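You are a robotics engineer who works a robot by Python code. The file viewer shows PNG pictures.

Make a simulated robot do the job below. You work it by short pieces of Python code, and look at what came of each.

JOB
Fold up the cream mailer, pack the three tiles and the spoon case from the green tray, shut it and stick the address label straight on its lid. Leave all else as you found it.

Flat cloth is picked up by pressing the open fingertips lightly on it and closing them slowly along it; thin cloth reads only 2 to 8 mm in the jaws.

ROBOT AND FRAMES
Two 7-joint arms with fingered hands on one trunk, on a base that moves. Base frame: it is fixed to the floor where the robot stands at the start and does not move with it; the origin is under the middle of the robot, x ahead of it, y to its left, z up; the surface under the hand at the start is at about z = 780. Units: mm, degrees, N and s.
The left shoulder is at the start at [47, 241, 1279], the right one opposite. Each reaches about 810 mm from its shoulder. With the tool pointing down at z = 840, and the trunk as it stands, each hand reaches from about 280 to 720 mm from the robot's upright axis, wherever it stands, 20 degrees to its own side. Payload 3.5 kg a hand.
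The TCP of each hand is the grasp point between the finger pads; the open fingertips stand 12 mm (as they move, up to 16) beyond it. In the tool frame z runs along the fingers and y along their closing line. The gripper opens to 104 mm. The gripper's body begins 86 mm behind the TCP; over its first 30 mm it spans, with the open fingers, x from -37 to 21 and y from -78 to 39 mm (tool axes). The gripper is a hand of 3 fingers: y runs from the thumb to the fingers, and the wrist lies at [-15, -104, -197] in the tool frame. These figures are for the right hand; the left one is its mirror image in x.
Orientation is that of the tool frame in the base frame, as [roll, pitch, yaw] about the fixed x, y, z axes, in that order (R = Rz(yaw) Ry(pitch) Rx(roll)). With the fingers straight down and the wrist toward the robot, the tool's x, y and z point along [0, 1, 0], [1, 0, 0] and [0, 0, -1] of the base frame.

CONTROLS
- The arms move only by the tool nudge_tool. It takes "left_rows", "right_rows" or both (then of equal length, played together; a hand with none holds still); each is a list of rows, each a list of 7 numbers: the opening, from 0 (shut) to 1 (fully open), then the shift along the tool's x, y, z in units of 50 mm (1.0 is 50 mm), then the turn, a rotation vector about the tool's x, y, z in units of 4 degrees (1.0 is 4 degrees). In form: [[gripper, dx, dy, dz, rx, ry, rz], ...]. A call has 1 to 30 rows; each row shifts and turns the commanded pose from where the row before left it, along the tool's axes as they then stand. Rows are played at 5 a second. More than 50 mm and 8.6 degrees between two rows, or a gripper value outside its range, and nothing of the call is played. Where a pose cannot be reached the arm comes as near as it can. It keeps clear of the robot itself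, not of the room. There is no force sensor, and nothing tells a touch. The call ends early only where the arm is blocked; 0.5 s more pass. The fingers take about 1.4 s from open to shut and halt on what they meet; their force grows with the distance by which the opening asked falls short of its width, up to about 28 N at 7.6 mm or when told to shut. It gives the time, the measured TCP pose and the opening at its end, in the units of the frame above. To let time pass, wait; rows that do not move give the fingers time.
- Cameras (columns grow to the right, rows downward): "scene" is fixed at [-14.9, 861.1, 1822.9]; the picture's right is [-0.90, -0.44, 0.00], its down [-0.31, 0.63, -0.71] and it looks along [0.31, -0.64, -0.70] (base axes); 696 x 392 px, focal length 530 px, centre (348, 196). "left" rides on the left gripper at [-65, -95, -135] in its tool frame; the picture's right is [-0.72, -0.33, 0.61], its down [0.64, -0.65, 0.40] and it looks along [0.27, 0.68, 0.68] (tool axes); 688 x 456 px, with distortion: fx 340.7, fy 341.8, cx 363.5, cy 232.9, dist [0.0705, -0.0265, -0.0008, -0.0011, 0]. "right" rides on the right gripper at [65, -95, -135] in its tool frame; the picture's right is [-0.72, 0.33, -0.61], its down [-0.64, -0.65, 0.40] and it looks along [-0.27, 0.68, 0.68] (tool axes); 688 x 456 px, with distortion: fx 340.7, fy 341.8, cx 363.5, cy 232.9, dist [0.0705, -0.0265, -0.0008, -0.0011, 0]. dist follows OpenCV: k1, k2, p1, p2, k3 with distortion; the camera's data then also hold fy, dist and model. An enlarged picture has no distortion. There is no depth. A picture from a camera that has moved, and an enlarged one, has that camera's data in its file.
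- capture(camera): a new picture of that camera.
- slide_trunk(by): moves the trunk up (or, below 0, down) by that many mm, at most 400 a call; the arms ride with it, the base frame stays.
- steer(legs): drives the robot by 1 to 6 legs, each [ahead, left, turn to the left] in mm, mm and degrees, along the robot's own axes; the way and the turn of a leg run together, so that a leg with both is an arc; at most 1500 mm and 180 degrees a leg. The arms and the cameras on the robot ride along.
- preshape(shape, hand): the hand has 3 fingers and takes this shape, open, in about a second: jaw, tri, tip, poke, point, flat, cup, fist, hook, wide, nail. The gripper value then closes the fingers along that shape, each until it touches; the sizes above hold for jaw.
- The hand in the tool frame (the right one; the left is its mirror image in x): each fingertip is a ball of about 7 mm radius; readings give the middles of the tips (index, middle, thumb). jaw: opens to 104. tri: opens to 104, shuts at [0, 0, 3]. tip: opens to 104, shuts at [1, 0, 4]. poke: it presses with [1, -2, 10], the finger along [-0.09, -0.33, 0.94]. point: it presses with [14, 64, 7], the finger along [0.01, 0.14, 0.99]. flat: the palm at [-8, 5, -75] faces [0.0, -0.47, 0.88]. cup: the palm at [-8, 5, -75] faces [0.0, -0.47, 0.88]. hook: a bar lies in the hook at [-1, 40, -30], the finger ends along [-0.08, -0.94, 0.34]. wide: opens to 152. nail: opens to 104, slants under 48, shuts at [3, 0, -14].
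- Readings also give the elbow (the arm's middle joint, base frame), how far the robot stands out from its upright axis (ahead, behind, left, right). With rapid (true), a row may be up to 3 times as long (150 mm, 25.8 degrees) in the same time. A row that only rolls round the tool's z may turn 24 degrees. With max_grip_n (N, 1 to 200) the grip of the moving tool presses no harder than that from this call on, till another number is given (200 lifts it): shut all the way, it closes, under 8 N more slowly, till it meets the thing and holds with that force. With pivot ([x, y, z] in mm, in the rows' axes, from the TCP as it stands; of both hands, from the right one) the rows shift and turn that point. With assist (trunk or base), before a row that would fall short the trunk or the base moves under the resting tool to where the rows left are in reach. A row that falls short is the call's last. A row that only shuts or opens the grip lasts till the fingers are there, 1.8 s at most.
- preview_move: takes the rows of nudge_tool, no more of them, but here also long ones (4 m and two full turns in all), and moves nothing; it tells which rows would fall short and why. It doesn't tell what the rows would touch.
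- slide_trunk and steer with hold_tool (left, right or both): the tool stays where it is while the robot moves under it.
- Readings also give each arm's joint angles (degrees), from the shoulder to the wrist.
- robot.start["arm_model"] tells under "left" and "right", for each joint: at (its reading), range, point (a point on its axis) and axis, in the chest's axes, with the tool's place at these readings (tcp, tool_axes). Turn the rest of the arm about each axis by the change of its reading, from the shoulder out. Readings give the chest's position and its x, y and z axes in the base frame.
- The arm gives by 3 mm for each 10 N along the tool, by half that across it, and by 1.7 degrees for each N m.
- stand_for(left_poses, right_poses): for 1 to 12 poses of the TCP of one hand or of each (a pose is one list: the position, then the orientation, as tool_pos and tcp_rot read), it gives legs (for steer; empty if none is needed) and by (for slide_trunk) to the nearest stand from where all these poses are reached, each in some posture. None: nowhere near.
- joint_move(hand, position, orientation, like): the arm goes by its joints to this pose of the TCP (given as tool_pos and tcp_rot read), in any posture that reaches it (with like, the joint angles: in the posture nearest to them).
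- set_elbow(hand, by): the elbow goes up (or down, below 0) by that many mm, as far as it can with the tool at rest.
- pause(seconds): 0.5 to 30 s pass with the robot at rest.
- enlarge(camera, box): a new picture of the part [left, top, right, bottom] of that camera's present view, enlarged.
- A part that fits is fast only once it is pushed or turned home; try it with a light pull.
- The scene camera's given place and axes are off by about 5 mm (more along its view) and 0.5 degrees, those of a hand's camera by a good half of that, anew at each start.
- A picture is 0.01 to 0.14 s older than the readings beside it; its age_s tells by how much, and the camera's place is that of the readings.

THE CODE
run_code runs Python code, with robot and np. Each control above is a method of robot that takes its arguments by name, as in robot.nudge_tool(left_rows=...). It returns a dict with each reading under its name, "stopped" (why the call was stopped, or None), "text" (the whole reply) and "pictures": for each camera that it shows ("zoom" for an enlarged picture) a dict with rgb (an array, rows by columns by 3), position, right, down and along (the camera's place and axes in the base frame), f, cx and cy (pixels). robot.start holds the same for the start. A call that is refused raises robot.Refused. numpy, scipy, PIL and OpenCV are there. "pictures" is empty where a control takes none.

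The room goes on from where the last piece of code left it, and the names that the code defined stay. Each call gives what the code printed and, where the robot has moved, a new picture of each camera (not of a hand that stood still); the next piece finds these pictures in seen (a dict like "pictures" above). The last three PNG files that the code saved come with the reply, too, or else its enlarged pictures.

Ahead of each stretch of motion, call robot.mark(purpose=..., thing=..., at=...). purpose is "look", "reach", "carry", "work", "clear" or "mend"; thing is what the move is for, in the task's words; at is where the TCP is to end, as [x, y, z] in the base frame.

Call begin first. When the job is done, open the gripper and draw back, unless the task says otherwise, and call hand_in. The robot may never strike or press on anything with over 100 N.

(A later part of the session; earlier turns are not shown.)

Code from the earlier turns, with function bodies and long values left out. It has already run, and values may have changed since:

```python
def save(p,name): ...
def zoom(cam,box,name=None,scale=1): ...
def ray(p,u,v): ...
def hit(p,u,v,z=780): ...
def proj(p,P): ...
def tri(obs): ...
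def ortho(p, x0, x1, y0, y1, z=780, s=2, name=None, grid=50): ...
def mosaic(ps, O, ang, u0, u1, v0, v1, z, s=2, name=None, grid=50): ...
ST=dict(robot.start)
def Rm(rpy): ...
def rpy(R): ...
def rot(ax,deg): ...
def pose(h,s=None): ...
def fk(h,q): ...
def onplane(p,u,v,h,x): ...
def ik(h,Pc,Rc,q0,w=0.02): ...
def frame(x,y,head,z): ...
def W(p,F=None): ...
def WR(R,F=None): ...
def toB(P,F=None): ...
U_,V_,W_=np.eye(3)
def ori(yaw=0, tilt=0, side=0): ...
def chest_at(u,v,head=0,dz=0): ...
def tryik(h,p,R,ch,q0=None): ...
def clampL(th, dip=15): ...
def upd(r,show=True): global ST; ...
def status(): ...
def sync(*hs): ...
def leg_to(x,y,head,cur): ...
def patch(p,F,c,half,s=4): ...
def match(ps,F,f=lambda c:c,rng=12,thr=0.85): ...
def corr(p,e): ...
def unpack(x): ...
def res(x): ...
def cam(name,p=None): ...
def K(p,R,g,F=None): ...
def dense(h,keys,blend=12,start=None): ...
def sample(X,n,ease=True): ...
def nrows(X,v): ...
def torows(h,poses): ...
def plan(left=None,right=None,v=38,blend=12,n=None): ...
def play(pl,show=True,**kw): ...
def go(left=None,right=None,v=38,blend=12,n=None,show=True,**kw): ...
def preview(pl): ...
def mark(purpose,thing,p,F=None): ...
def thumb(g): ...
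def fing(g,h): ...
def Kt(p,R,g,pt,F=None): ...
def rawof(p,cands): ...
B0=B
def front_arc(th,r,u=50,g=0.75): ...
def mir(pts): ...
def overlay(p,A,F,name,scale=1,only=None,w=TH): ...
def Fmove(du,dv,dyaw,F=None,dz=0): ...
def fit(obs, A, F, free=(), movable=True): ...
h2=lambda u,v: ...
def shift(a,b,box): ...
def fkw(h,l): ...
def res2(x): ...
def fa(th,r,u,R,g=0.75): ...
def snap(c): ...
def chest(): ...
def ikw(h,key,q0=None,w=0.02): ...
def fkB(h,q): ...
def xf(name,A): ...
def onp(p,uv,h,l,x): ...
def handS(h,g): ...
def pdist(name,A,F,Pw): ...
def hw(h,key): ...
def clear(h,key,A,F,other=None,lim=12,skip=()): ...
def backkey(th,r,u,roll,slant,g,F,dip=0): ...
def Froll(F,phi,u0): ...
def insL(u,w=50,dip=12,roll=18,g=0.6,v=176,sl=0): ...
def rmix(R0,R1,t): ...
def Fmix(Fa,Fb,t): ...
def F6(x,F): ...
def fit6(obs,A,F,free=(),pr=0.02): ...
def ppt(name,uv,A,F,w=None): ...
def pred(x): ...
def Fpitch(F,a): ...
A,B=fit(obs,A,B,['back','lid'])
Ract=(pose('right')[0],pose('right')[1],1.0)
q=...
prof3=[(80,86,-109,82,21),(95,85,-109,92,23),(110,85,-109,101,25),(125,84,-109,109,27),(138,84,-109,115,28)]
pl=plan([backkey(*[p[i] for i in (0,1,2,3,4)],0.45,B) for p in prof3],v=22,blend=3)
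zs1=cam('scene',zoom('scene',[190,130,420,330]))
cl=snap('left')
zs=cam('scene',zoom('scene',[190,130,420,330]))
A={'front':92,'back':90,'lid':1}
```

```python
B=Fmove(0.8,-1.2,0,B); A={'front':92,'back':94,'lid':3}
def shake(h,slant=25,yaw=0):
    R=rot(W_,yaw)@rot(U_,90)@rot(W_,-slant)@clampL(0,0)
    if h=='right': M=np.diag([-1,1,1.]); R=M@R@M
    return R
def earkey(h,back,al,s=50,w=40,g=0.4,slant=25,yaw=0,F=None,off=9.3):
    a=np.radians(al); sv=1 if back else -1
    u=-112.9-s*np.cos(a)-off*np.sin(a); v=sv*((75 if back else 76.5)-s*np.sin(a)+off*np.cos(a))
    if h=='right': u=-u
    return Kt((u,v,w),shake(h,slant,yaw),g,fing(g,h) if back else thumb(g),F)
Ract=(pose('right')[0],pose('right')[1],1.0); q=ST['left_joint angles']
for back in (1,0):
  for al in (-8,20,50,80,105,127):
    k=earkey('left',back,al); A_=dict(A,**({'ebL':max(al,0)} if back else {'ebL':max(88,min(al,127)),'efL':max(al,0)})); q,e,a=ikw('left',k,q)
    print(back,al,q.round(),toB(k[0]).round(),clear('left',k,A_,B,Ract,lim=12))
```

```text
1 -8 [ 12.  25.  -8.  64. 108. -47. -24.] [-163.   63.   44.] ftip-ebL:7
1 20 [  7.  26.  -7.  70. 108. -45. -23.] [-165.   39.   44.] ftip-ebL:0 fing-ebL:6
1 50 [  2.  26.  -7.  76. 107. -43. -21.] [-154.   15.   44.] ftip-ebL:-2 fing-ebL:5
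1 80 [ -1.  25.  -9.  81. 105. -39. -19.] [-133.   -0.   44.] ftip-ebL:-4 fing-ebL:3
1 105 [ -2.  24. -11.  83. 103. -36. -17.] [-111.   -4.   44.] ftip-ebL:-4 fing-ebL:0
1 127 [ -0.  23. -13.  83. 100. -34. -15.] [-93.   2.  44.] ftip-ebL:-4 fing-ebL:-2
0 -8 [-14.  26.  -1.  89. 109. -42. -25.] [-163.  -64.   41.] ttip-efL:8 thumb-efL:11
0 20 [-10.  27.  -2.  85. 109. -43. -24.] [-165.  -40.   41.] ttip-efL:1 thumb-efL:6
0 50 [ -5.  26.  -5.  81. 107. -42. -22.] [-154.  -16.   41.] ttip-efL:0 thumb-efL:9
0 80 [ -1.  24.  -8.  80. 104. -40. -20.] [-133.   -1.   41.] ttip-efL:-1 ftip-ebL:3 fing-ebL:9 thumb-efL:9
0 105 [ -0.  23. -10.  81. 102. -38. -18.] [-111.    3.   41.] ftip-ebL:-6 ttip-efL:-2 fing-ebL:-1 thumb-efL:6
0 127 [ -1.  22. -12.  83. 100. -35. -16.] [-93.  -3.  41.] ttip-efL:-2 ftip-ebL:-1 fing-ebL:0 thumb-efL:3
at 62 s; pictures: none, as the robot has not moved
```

```python
mark('work','cream mailer',(-95,0,44))
ks=[earkey('left',1,al) for al in (-14,0,20,40,60,80,100,112,123)]
pl=plan(ks,v=22,blend=3); pl['left']+=[pl['left'][-1]]*2; play(pl,False)
cl1=snap('left')
mark('reach','cream mailer',(-195,-70,44))
go(left=[K((-125,-4,44),shake('left'),0.4),K((-178,-12,44),shake('left'),0.4)],v=25,blend=4)
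cl=snap('left'); zs=cam('scene',zoom('scene',[220,230,380,350]))
overlay(cl1,dict(A,ebL=125),B,'a.png',2,only=['base','back','ebL','front','efL']); overlay(zs,dict(A,ebL=88),B,'b.png',2,only=['base','back','ebL','front','efL']); overlay(cl,dict(A,ebL=88),B,'c.png',2,only=['base','back','ebL','front','efL'],w=0)
```

```text
left B [-176.6  -10.3   44.2] err [1.4 1.7 0.2] rerr [-0.   0.1  0.1] w 40.8 q [-4, 28, -4, 79, 110, -44, -24] tips [[-6.5, 28.8, 4.1], [10.8, 28.7, 3.8], [0.7, -29.2, 3.4]]
right B [  8.3 -70.4   6.3] err [0.4 2.7 8.3] rerr [ 2.3 -0.  -0.3] w 104.1 q [17, 5, -66, 92, -26, -73, 67] tips [[6.0, 58.3, 2.9], [-11.3, 59.9, 4.7], [0.0, -60.7, 2.3]]
t 66.8 chest [  17. -412.  500.]
at 67 s; pictures: scene, left, a.png, b.png, c.png
```

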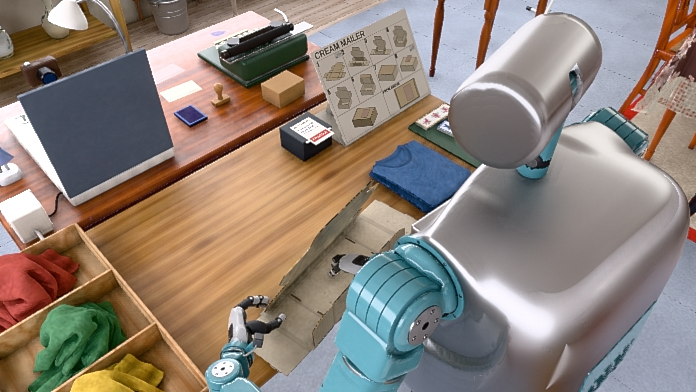

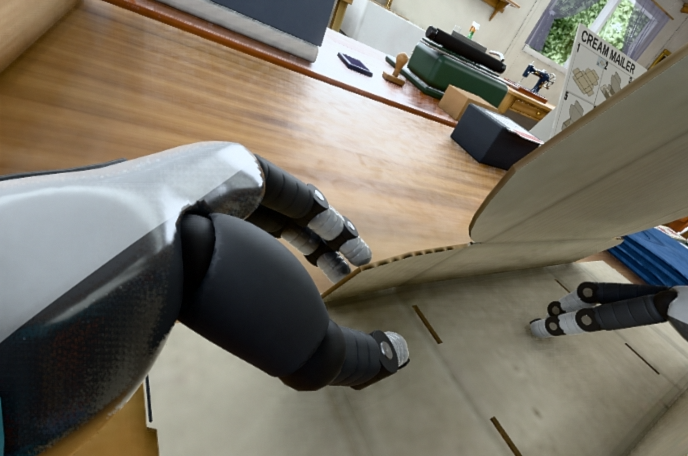

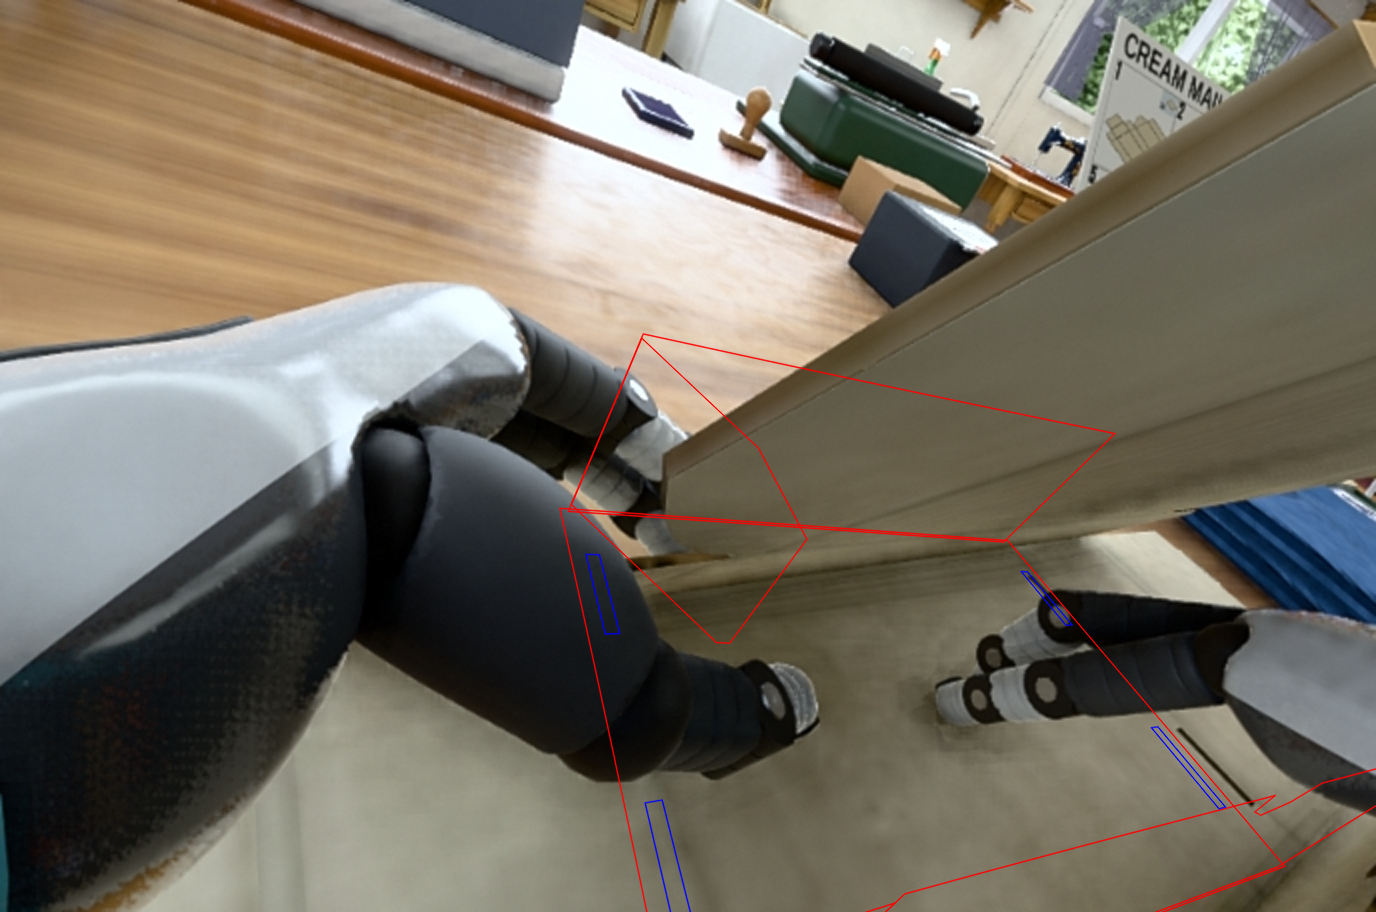

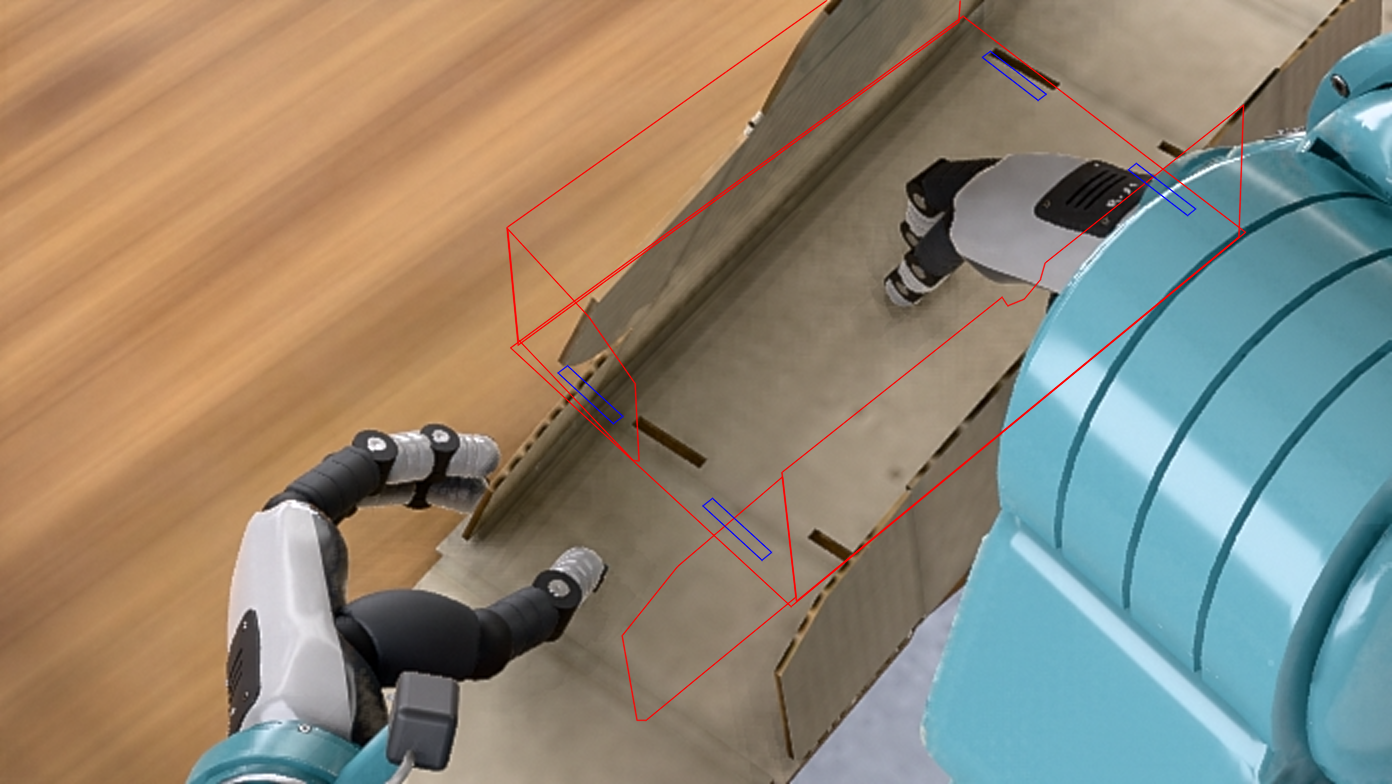

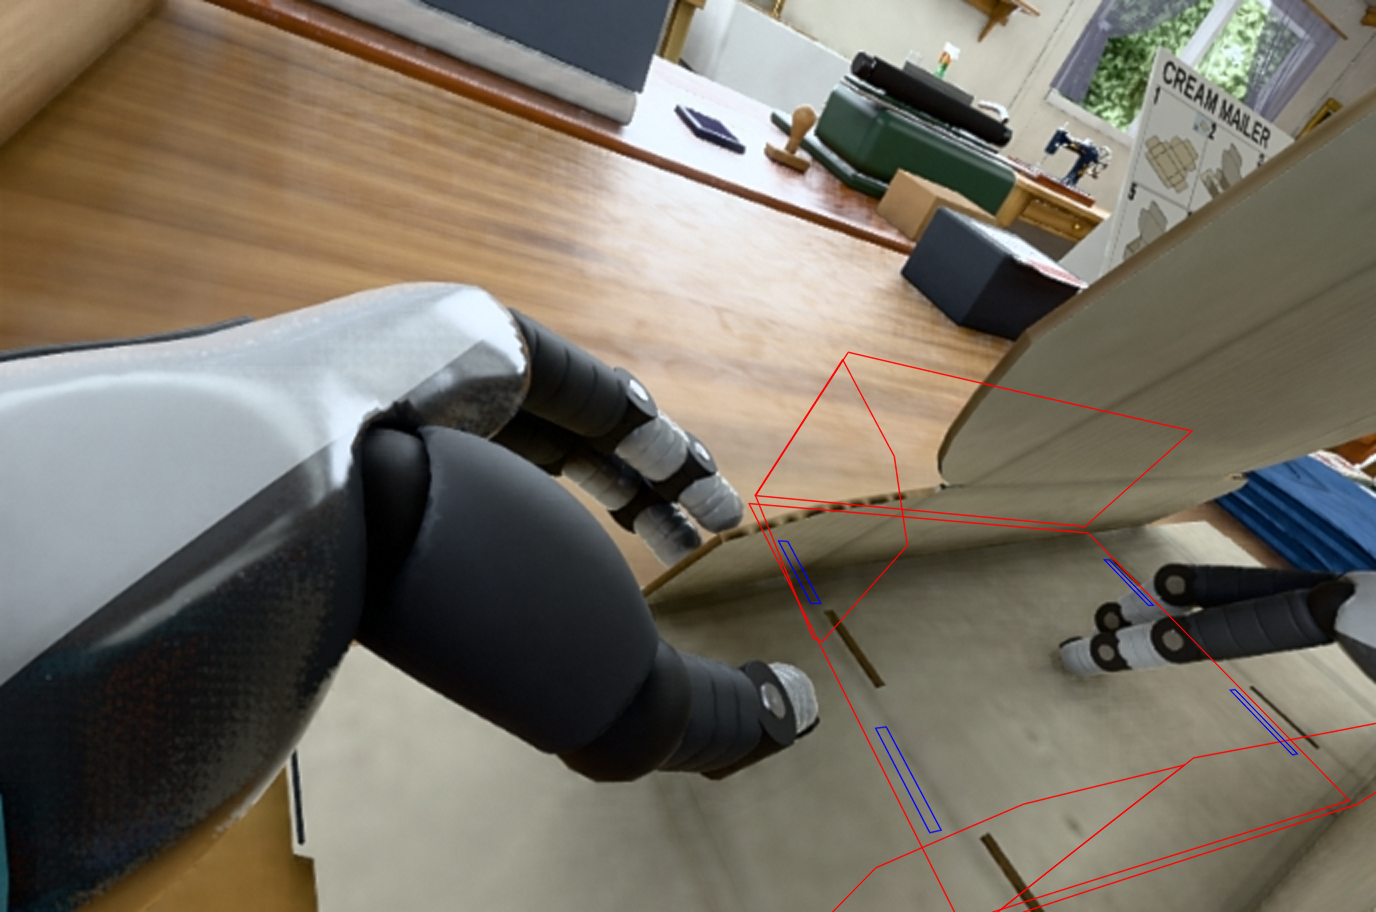

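```python
zs2=cam('scene',zoom('scene',[220,165,440,385],'a.png',2))
obs=[(zs,'base',(-108.6,56),h2(637,422)),(zs,'base',(-108.6,24.6),h2(703,463)),(zs,'base',(-108.6,-24.6),h2(812,535)),(zs,'base',(108.6,56),h2(993,52)),(zs,'base',(108.6,24.6),h2(1057,86)),(zs,'sideL',(-190.6,77.5),h2(437,548)),(zs,'efL',(-184,-133.4),h2(780,676),1.6),(zs,'front',(-112.9,-151.5),h2(908,492),1.6),
(zs,'ebL',(-184,133.4),h2(492,488),1.6),(zs,'flapL',(-169.8,270.8),h2(595,301),1.6),
(cl,'base',(-108.6,56),h2(829,611)),(cl,'base',(-108.6,24.6),h2(881,686)),(cl,'base',(108.6,-24.6),h2(1253,688)),(cl,'ebL',(-184,133.4),h2(719,543)),(cl,'lid',(-104.6,152),h2(946,486)),(cl,'flapL',(-169.8,216.6),h2(1031,339))]
A,B=fit(obs,dict(A,back=105,ebL=5),B,['front','back','lid','ebL'])
overlay(zs2,A,B,'b.png',2); overlay(cl,A,B,'c.png',2)
print(toB(B[0],B0),clear('left',(*pose('left'),0.4),A,B)); print(clear('right',(*pose('right'),1),A,B)); print(toB(pose('right')[0]),toB(pose('left')[0]))
```

```text
shift [ 11.1 -18.5   9.2] {'front': np.float64(93.2), 'back': np.float64(110.9), 'lid': np.float64(2.9), 'ebL': np.float64(5.1)} res mm [1.2 1.2 1.1 1.3 1.8 1.3 1.1 0.3 1.9 0.5 1.7 1.8 1.8 3.  6.  1.6]
[ -6.27185047 -28.69147114   0.8       ] ftip-ebL:-3 fing-ebL:6
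thumb-front:-3 ftip-base:-1 ftip-TABLE:2 fing-base:8 palm-front:9 ttip-TABLE:10 fing-TABLE:11 thumb-TABLE:11
[-11.03577676 -50.81727709   6.3       ] [-184.04885362   38.04764984   44.2       ]
at 67 s; pictures: a.png, b.png, c.png
```

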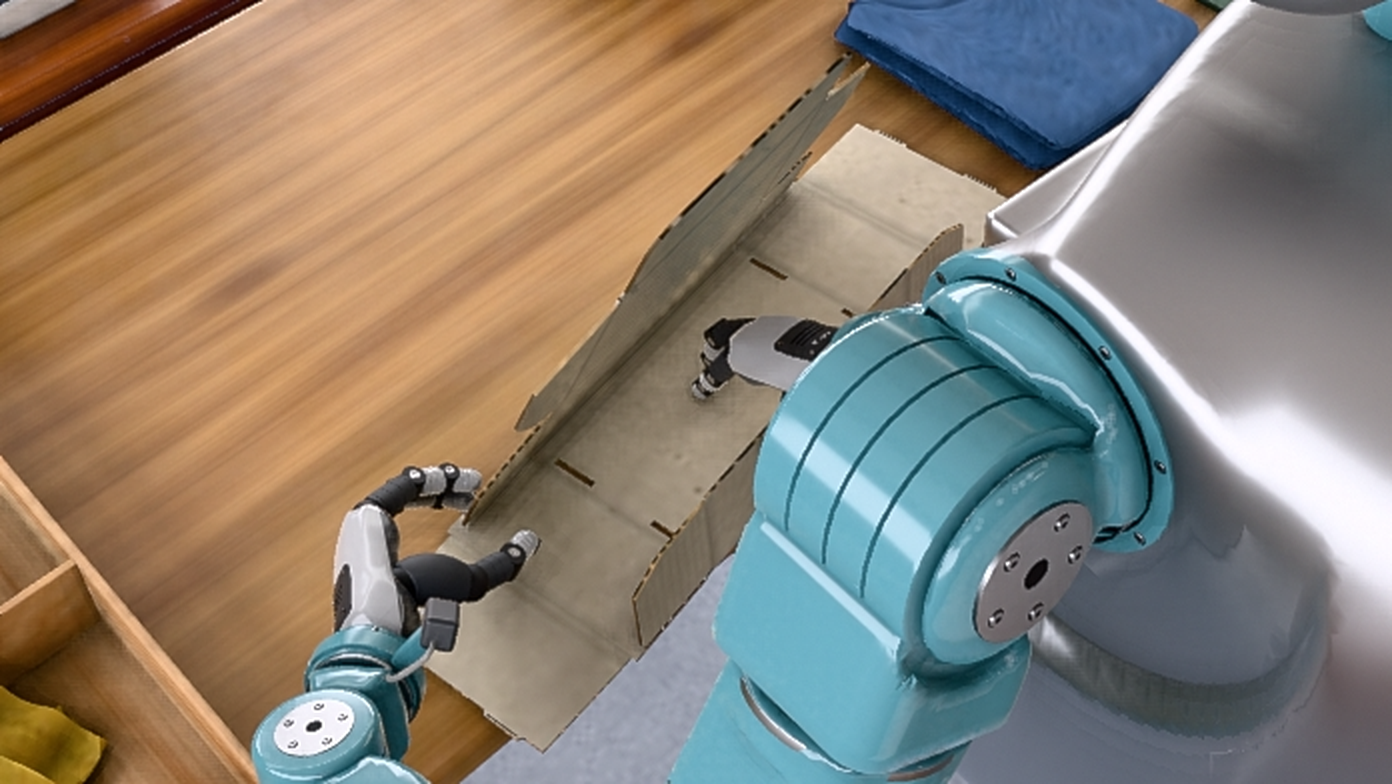

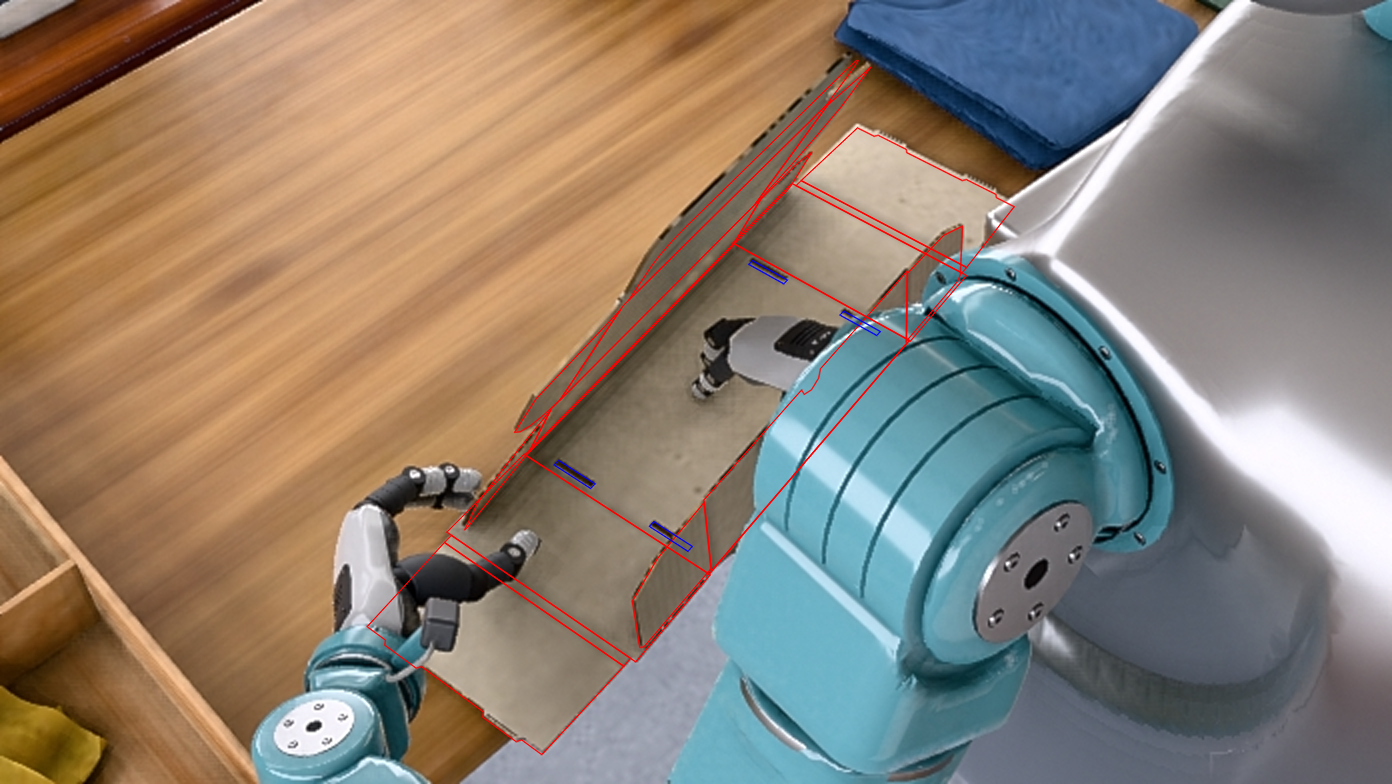

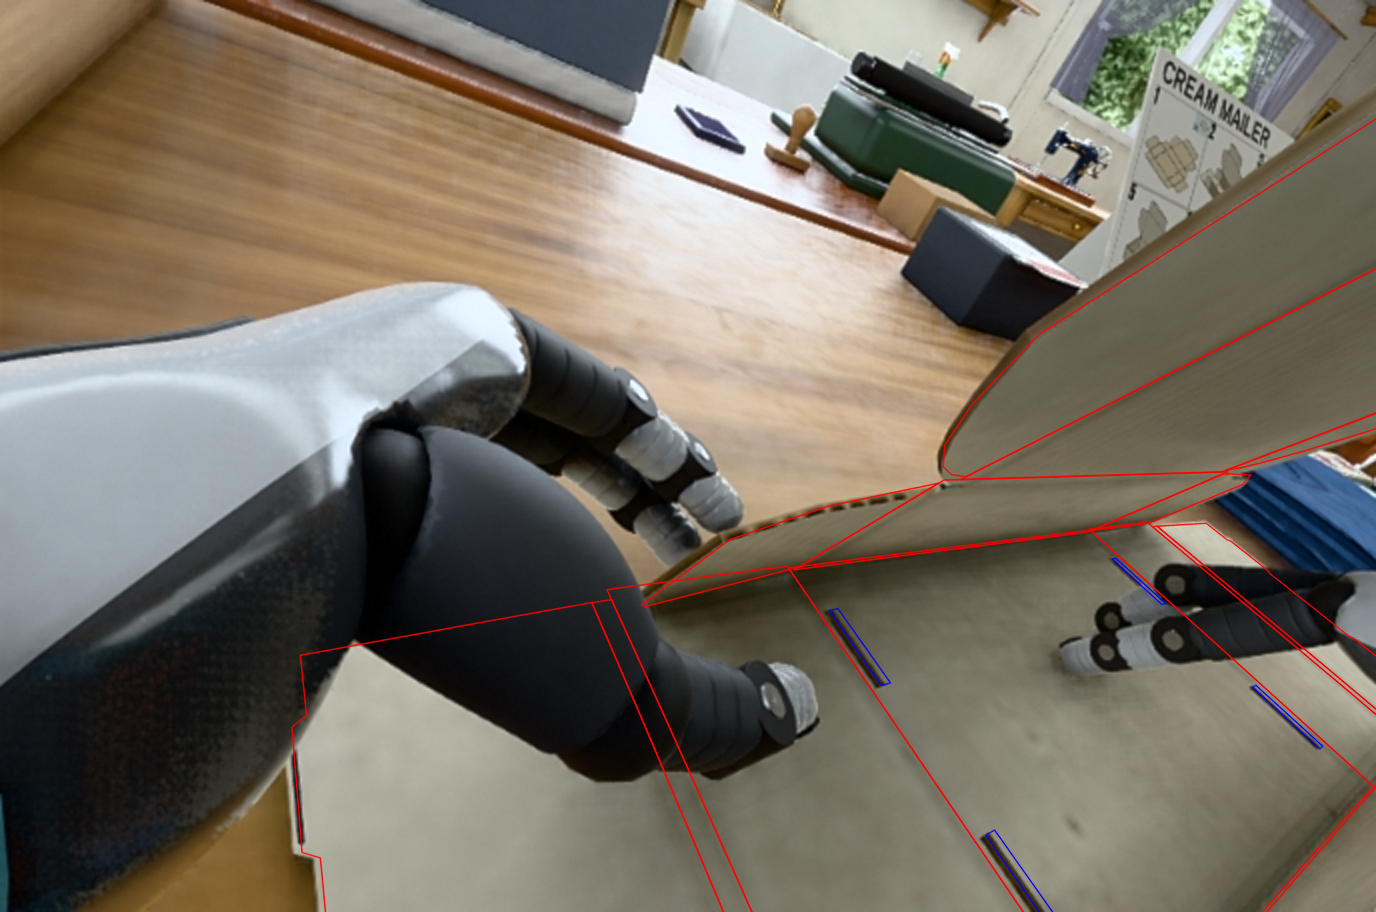

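```python
A0={'front':92,'back':94,'lid':3}
def earkey(h,back,al,s=57,w=16,g=0.4,slant=60,yaw=0,F=None,off=9.3):
    a=np.radians(al); sv=1 if back else -1
    u=-112.9-s*np.cos(a)-off*np.sin(a); v=sv*(76.5-s*np.sin(a)+off*np.cos(a))
    if h=='right': u=-u
    return Kt((u,v,w),shake(h,slant,yaw),g,fing(g,h) if back else thumb(g),F)
Ract=(pose('right')[0],pose('right')[1],1.0); q=ST['left_joint angles']
for back in (1,0):
  for al in (-8,20,50,80,105,125):
    k=earkey('left',back,al,**({} if back else dict(s=58,w=13))); A_=dict(A0,**({'ebL':max(al,0)} if back else {'ebL':max(88,min(al,125)),'efL':max(al,0)})); q,e,a=ikw('left',k,q)
    print(back,al,q.round(),toB(k[0]).round(),clear('left',k,A_,B,Ract,lim=10))
k0=earkey('left',1,-9)
ks=[K((-182,68,40),shake('left',35,-6),0.4),k0]
pl=plan(ks,v=25,blend=6); preview(pl)
for a in pl['left']: print(toB(a[0]).round(),clear('left',a,A0,B,lim=8))
```

```text
1 -8 [ -3.   6.   6. 100.  29. -52.  12.] [-168.   66.   20.] ftip-TABLE:4 ttip-sideL:7 ftip-ebL:8 fing-TABLE:9
1 20 [ -9.   5.   6. 105.  28. -51.  12.] [-169.   38.   20.] ftip-ebL:-2 ftip-sideL:1 fing-ebL:3 ftip-TABLE:4 fing-sideL:6 ttip-sideL:7 fing-TABLE:9 fing-spineL:9 ftip-spineL:9
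1 50 [-13.   2.   5. 109.  26. -51.  13.] [-156.   11.   20.] ftip-ebL:-5 fing-ebL:0 ftip-sideL:1 ftip-TABLE:4 fing-sideL:6 ttip-sideL:7 fing-TABLE:9
1 80 [-15.  -2.   3. 111.  21. -50.  13.] [-132.   -6.   20.] ftip-ebL:-7 fing-ebL:-4 ftip-sideL:1 ftip-TABLE:4 fing-sideL:6 ttip-sideL:7 fing-TABLE:9
1 105 [-15.  -5.   1. 111.  16. -50.  14.] [-107.   -9.   20.] fing-ebL:-7 ftip-ebL:-7 ftip-base:1 ftip-sideL:1 ftip-TABLE:4 fing-base:6 fing-sideL:6 ttip-base:7 fing-TABLE:9
1 125 [-13.  -8.  -0. 109.  13. -49.  15.] [-88.  -3.  20.] fing-ebL:-9 ftip-ebL:-7 ftip-base:1 ftip-TABLE:4 fing-base:6 ttip-base:7 fing-TABLE:9
0 -8 [-28.   3.   4. 118.  28. -44.  11.] [-170.  -65.   15.] ftip-sideL:-4 ftip-TABLE:-1 fing-sideL:1 fing-TABLE:4 fing-spineL:5 ftip-spineL:6 ttip-efL:8 fing-inL:10
0 20 [-23.   4.   5. 115.  28. -46.  12.] [-172.  -37.   15.] ftip-sideL:-4 ftip-TABLE:-1 ttip-efL:0 fing-sideL:1 ttip-sideL:2 fing-TABLE:4 fing-spineL:4 thumb-efL:4 ftip-spineL:5 ttip-TABLE:5 fing-inL:9
0 50 [-17.   3.   4. 111.  26. -48.  13.] [-159.  -10.   15.] ftip-sideL:-4 ftip-TABLE:-1 ttip-efL:-1 fing-sideL:1 ttip-sideL:2 fing-TABLE:4 thumb-efL:5 ttip-TABLE:5
0 80 [-13.  -0.   3. 108.  22. -49.  14.] [-133.    7.   15.] ftip-sideL:-4 ftip-TABLE:-1 ttip-efL:-1 fing-sideL:1 ftip-ebL:2 ttip-sideL:2 fing-TABLE:4 fing-ebL:5 thumb-efL:5 ttip-TABLE:5 ftip-base:8
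0 105 [-11.  -4.   1. 107.  17. -49.  15.] [-108.   10.   15.] fing-ebL:-8 ftip-ebL:-6 ftip-base:-4 ftip-sideL:-4 ftip-TABLE:-1 ttip-efL:-1 fing-base:1 fing-sideL:1 ttip-base:2 thumb-efL:3 fing-TABLE:4 ttip-TABLE:5 ttip-sideL:6
0 125 [-11.  -7.  -1. 107.  14. -49.  15.] [-89.   5.  15.] fing-ebL:-9 ftip-ebL:-7 ftip-base:-4 ftip-TABLE:-1 ttip-efL:-1 fing-base:1 thumb-efL:1 ttip-base:2 fing-TABLE:4 ttip-TABLE:5 fing-back:6
10 every row is in reach
left fingertips at the last pose, as now bent (base frame): [[472.0, 308.0, 801.0], [474.0, 323.0, 792.0], [416.0, 323.0, 799.0]]
[-185.   40.   44.] fing-ebL:-7 ftip-ebL:-1
[-184.   50.   42.] ftip-ebL:-7 fing-ebL:-1
[-183.   63.   41.] ftip-ebL:7
[-180.   68.   38.] 
[-178.   68.   34.] 
[-175.   67.   31.] 
[-173.   67.   27.] 
[-170.   67.   24.] ftip-TABLE:7
[-168.   67.   21.] ftip-TABLE:5 ttip-sideL:8
[-167.   67.   20.] ftip-TABLE:4 ttip-sideL:7
at 67 s; pictures: scene
```

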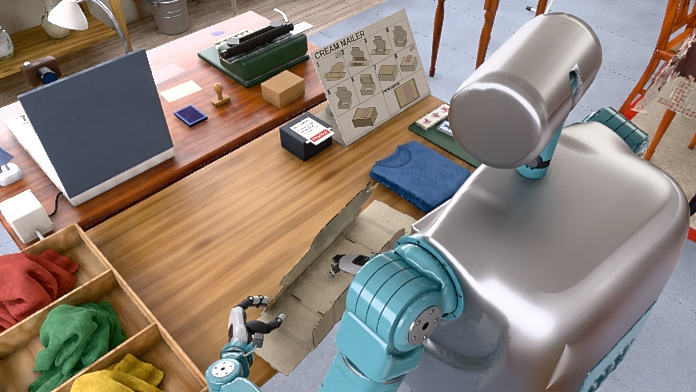

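```python
def touch(h,key,name,A,F,pen=0.8,side=-1):
    # shift the key along the panel's normal until the hand just touches its outer (side=-1) or inner face
    R,t=xf(name,A); n=F[1]@R[:,2]*side; N,P,r=hw(h,key); s=25.
    for _ in range(40):
        d=(pdist(name,A,F,P+n*s)-r).min()+pen
        if abs(d)<0.05 or s<-25: break
        s-=min(d,3)
    return (key[0]+n*s,key[1],key[2])
def mirR(h,R):
    M=np.diag([-1,1,1.]); return R if h=='left' else M@R@M
def shake(h,slant=25,yaw=0,roll=90): return mirR(h,rot(W_,yaw)@rot(U_,roll)@rot(W_,-slant)@clampL(0,0))
def midf(g,h): return np.array([11 if h=='left' else -11,7+52*g,4])
def earkey(h,back,al,Aw,F=None,g=0.4,yaw=0,s=59):
    F=F or B; a=np.radians(al); sv=1 if back else -1; off=9.3
    u=-112.9-s*np.cos(a)-off*np.sin(a); v=sv*(76.5-s*np.sin(a)+off*np.cos(a))
    if h=='right': u=-u
    sl=np.interp(al,[30,110],[35,22])
    R=shake(h,sl,yaw,np.interp(al,[30,110],[74,86]) if back else np.interp(al,[30,110],[103,94]))
    k=Kt((u,v,np.interp(al,[30,110],[13,18])),R,g,midf(g,h) if back else thumb(g),F)
    n=('eb' if back else 'ef')+h[0].upper()
    return touch(h,k,n,dict(Aw,**{n:al}),F) if al>=0 else k
A1={'front':92,'back':92,'lid':3}; q=ST['left_joint angles']
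for back in (1,0):
  for al in (-8,20,50,80,105,125):
    k=earkey('left',back,al,A1); A_=dict(A1,**({'ebL':max(al,0)} if back else {'ebL':max(88,min(al,125)),'efL':max(al,0)})); q,e,a=ikw('left',k,q)
    print(back,al,q.round(),toB(k[0]).round(),clear('left',k,A_,B,Ract,lim=9))
k0=earkey('left',1,-9,A1)
mark('mend','cream mailer',toB(k0[0]))
go(left=[K((-181,66,42),shake('left',27,-6,85),0.4),k0],v=22,blend=6)
cl=snap('left'); zs=cam('scene',zoom('scene',[220,150,440,370])); overlay(zs,A0,B,'a.png',2); overlay(cl,A0,B,'b.png',2); save(snap('right'),'c.png')
```

```text
1 -8 [  2.  27.  -7.  86.  70. -44.  23.] [-167.   70.   32.] fing-TABLE:6 ftip-TABLE:6 ftip-ebL:8
1 20 [ -4.  27.  -6.  92.  69. -42.  24.] [-168.   40.   31.] ftip-ebL:-1 fing-sideL:3 ftip-sideL:3 fing-TABLE:6 ftip-TABLE:6 fing-ebL:7 fing-spineL:8
1 50 [-10.  25.  -5.  95.  73. -37.  18.] [-159.   15.   32.] ftip-ebL:-1 ftip-sideL:4 fing-sideL:5 fing-ebL:7 ftip-TABLE:7 fing-TABLE:8
1 80 [-14.  20.  -4.  95.  82. -33.   4.] [-137.   -5.   32.] ftip-ebL:-1 fing-ebL:6 ftip-sideL:6 fing-sideL:7
1 105 [-14.  14.  -2.  92.  90. -33.  -9.] [-112.  -11.   32.] ftip-ebL:-1 fing-ebL:4 ftip-base:7 fing-sideL:8 ftip-sideL:8 fing-base:9
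1 125 [-12.  11.  -4.  91.  89. -32. -11.] [-91.  -7.  31.] ftip-ebL:-1 fing-ebL:1 flange-efL:5 ftip-base:8 fing-base:9
0 -8 [-28.   5.  11.  98. 100. -38. -47.] [-172.  -67.   21.] ftip-sideL:6 ttip-efL:8
0 20 [-23.   7.  10.  95.  99. -37. -44.] [-173.  -37.   21.] ttip-efL:-1 ttip-sideL:2 ttip-TABLE:5 ftip-sideL:6 thumb-efL:6 thumb-sideL:6
0 50 [-17.   8.   8.  91.  98. -38. -39.] [-160.  -10.   21.] ttip-efL:-1 ttip-sideL:3 ftip-sideL:5 ttip-TABLE:6 thumb-sideL:7 fing-sideL:8 ftip-TABLE:8 thumb-efL:8
0 80 [-12.   8.   6.  85.  98. -39. -35.] [-135.    8.   21.] ttip-efL:-1 ftip-sideL:3 ftip-ebL:5 ttip-sideL:5 fing-sideL:6 ftip-TABLE:6 ttip-TABLE:8 fing-TABLE:9 thumb-efL:9 thumb-sideL:9
0 105 [-10.   6.   4.  82.  99. -39. -32.] [-110.   11.   21.] ftip-ebL:-7 fing-ebL:-4 ttip-efL:-1 ftip-base:1 fing-base:3 fing-sideL:3 ftip-sideL:3 ftip-TABLE:4 fing-TABLE:7 thumb-efL:7 ttip-base:7
0 125 [-10.   5.   3.  83.  98. -38. -32.] [-90.   6.  21.] ftip-ebL:-7 fing-ebL:-6 ttip-efL:-1 ftip-base:1 fing-base:3 ftip-TABLE:4 thumb-efL:5 fing-TABLE:6 ttip-base:7 fing-sideL:9
left B [-166.8   71.7   33.5] err [-0.2  0.4  2. ] rerr [-0.  0.  0.] w 41.1 q [6, 39, -24, 86, 79, -31, 29] tips [[-6.5, 28.8, 4.1], [10.8, 28.7, 3.8], [0.7, -29.2, 3.4]]
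right B [-11.3 -50.6   6.1] err [0.6 2.8 8.1] rerr [ 2.2 -0.4 -0. ] w 104.0 q [17, 5, -66, 92, -26, -73, 66] tips [[6.0, 58.3, 2.9], [-11.3, 59.9, 4.7], [0.0, -60.7, 2.3]]
t 68.7 chest [ -58. -389.  499.]
at 69 s; pictures: scene, left, a.png, b.png, c.png
```

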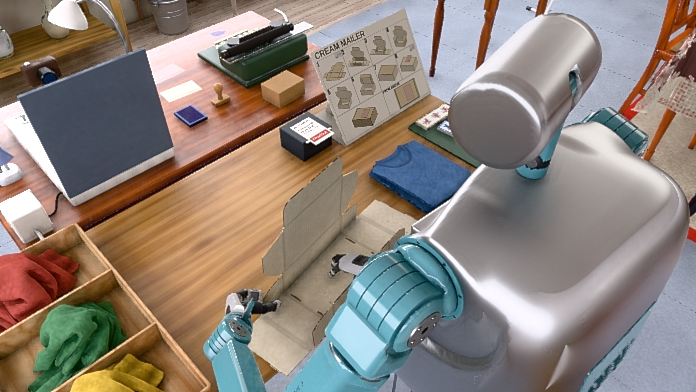

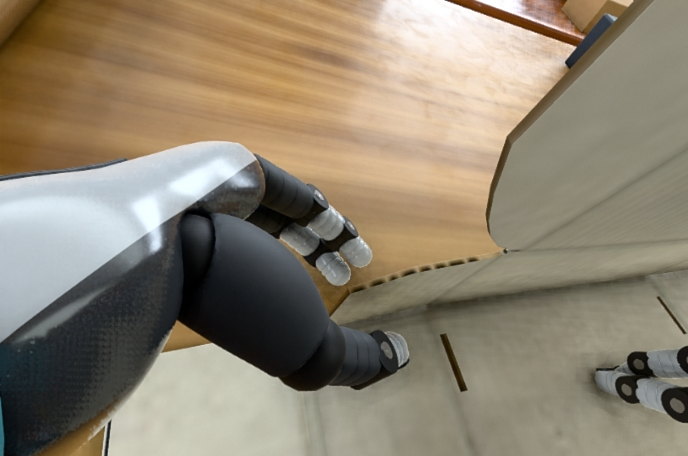

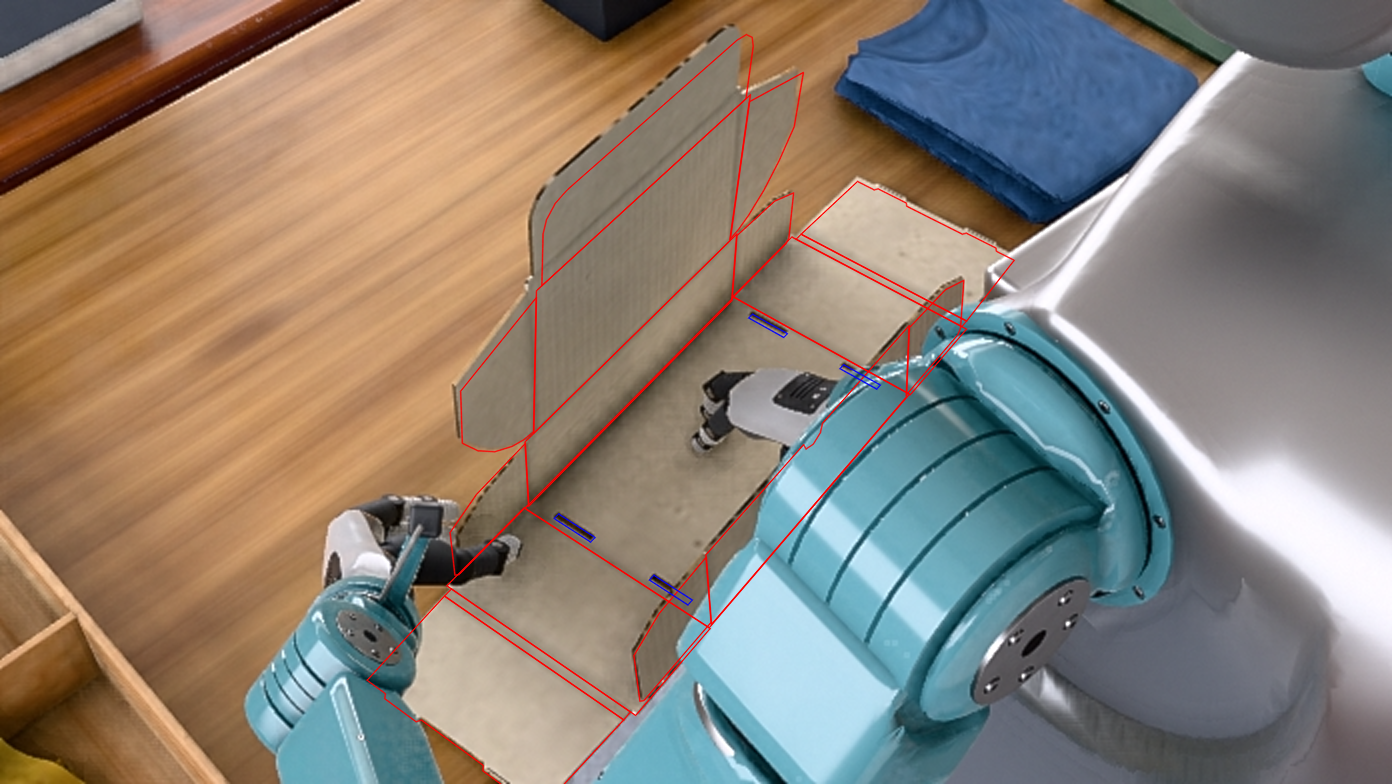

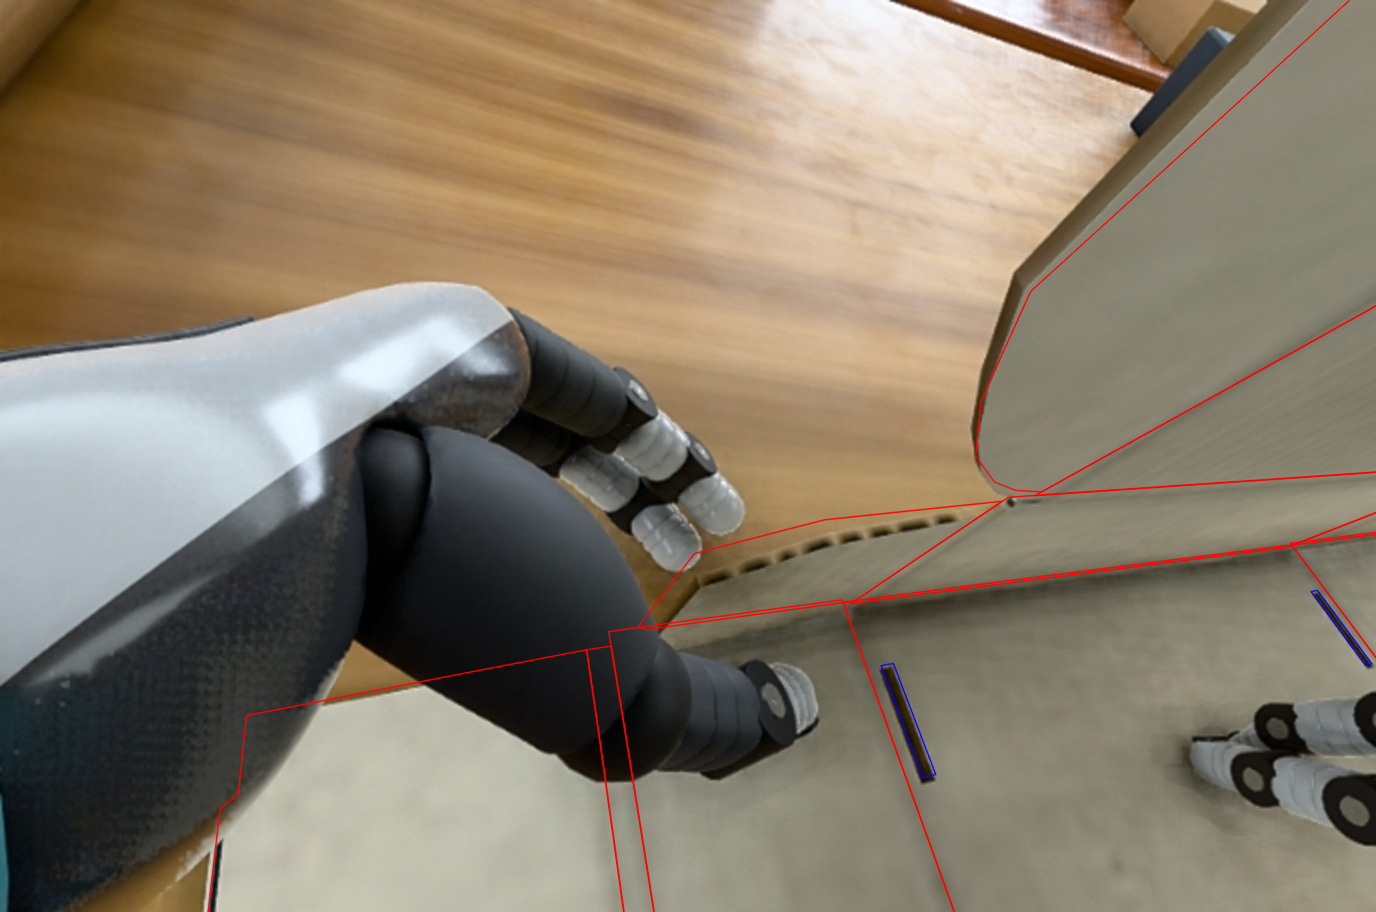

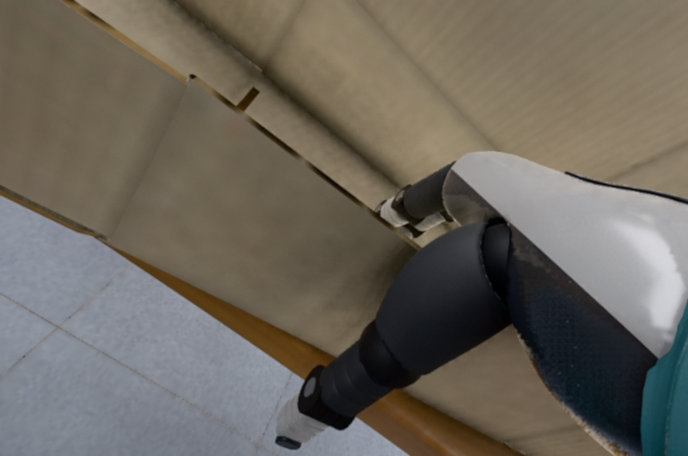

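```python
mark('work','cream mailer',(-91,-7,31))
dn=lambda k,d:(k[0]-[0,0,d],k[1],k[2])
go(left=[dn(earkey('left',1,al,A1),1) for al in (5,15,25,35,45)],v=14,blend=3)
cl=snap('left'); zs=cam('scene',zoom('scene',[220,150,440,370])); overlay(zs,dict(A1,ebL=45),B,'a.png',2); overlay(cl,dict(A1,ebL=45),B,'b.png',2)
```

```text
left B [-160.    21.2   30.9] err [0.9 1.8 0.2] rerr [ 0.  -0.   0.2] w 42.2 q [-5, 40, -22, 95, 78, -23, 28] tips [[-6.1, 28.7, 3.4], [10.8, 28.7, 3.8], [0.7, -29.2, 3.4]]
right B [-12.3 -51.    6.8] err [-0.4  2.4  8.8] rerr [ 2.3 -0.5 -0.1] w 97.9 q [17, 5, -66, 92, -26, -73, 66] tips [[6.0, 58.3, 2.9], [-10.5, 59.9, 3.1], [1.6, -59.0, 1.8]]
t 70.5 chest [ -57. -389.  499.]
at 71 s; pictures: scene, right, left, a.png, b.png
```

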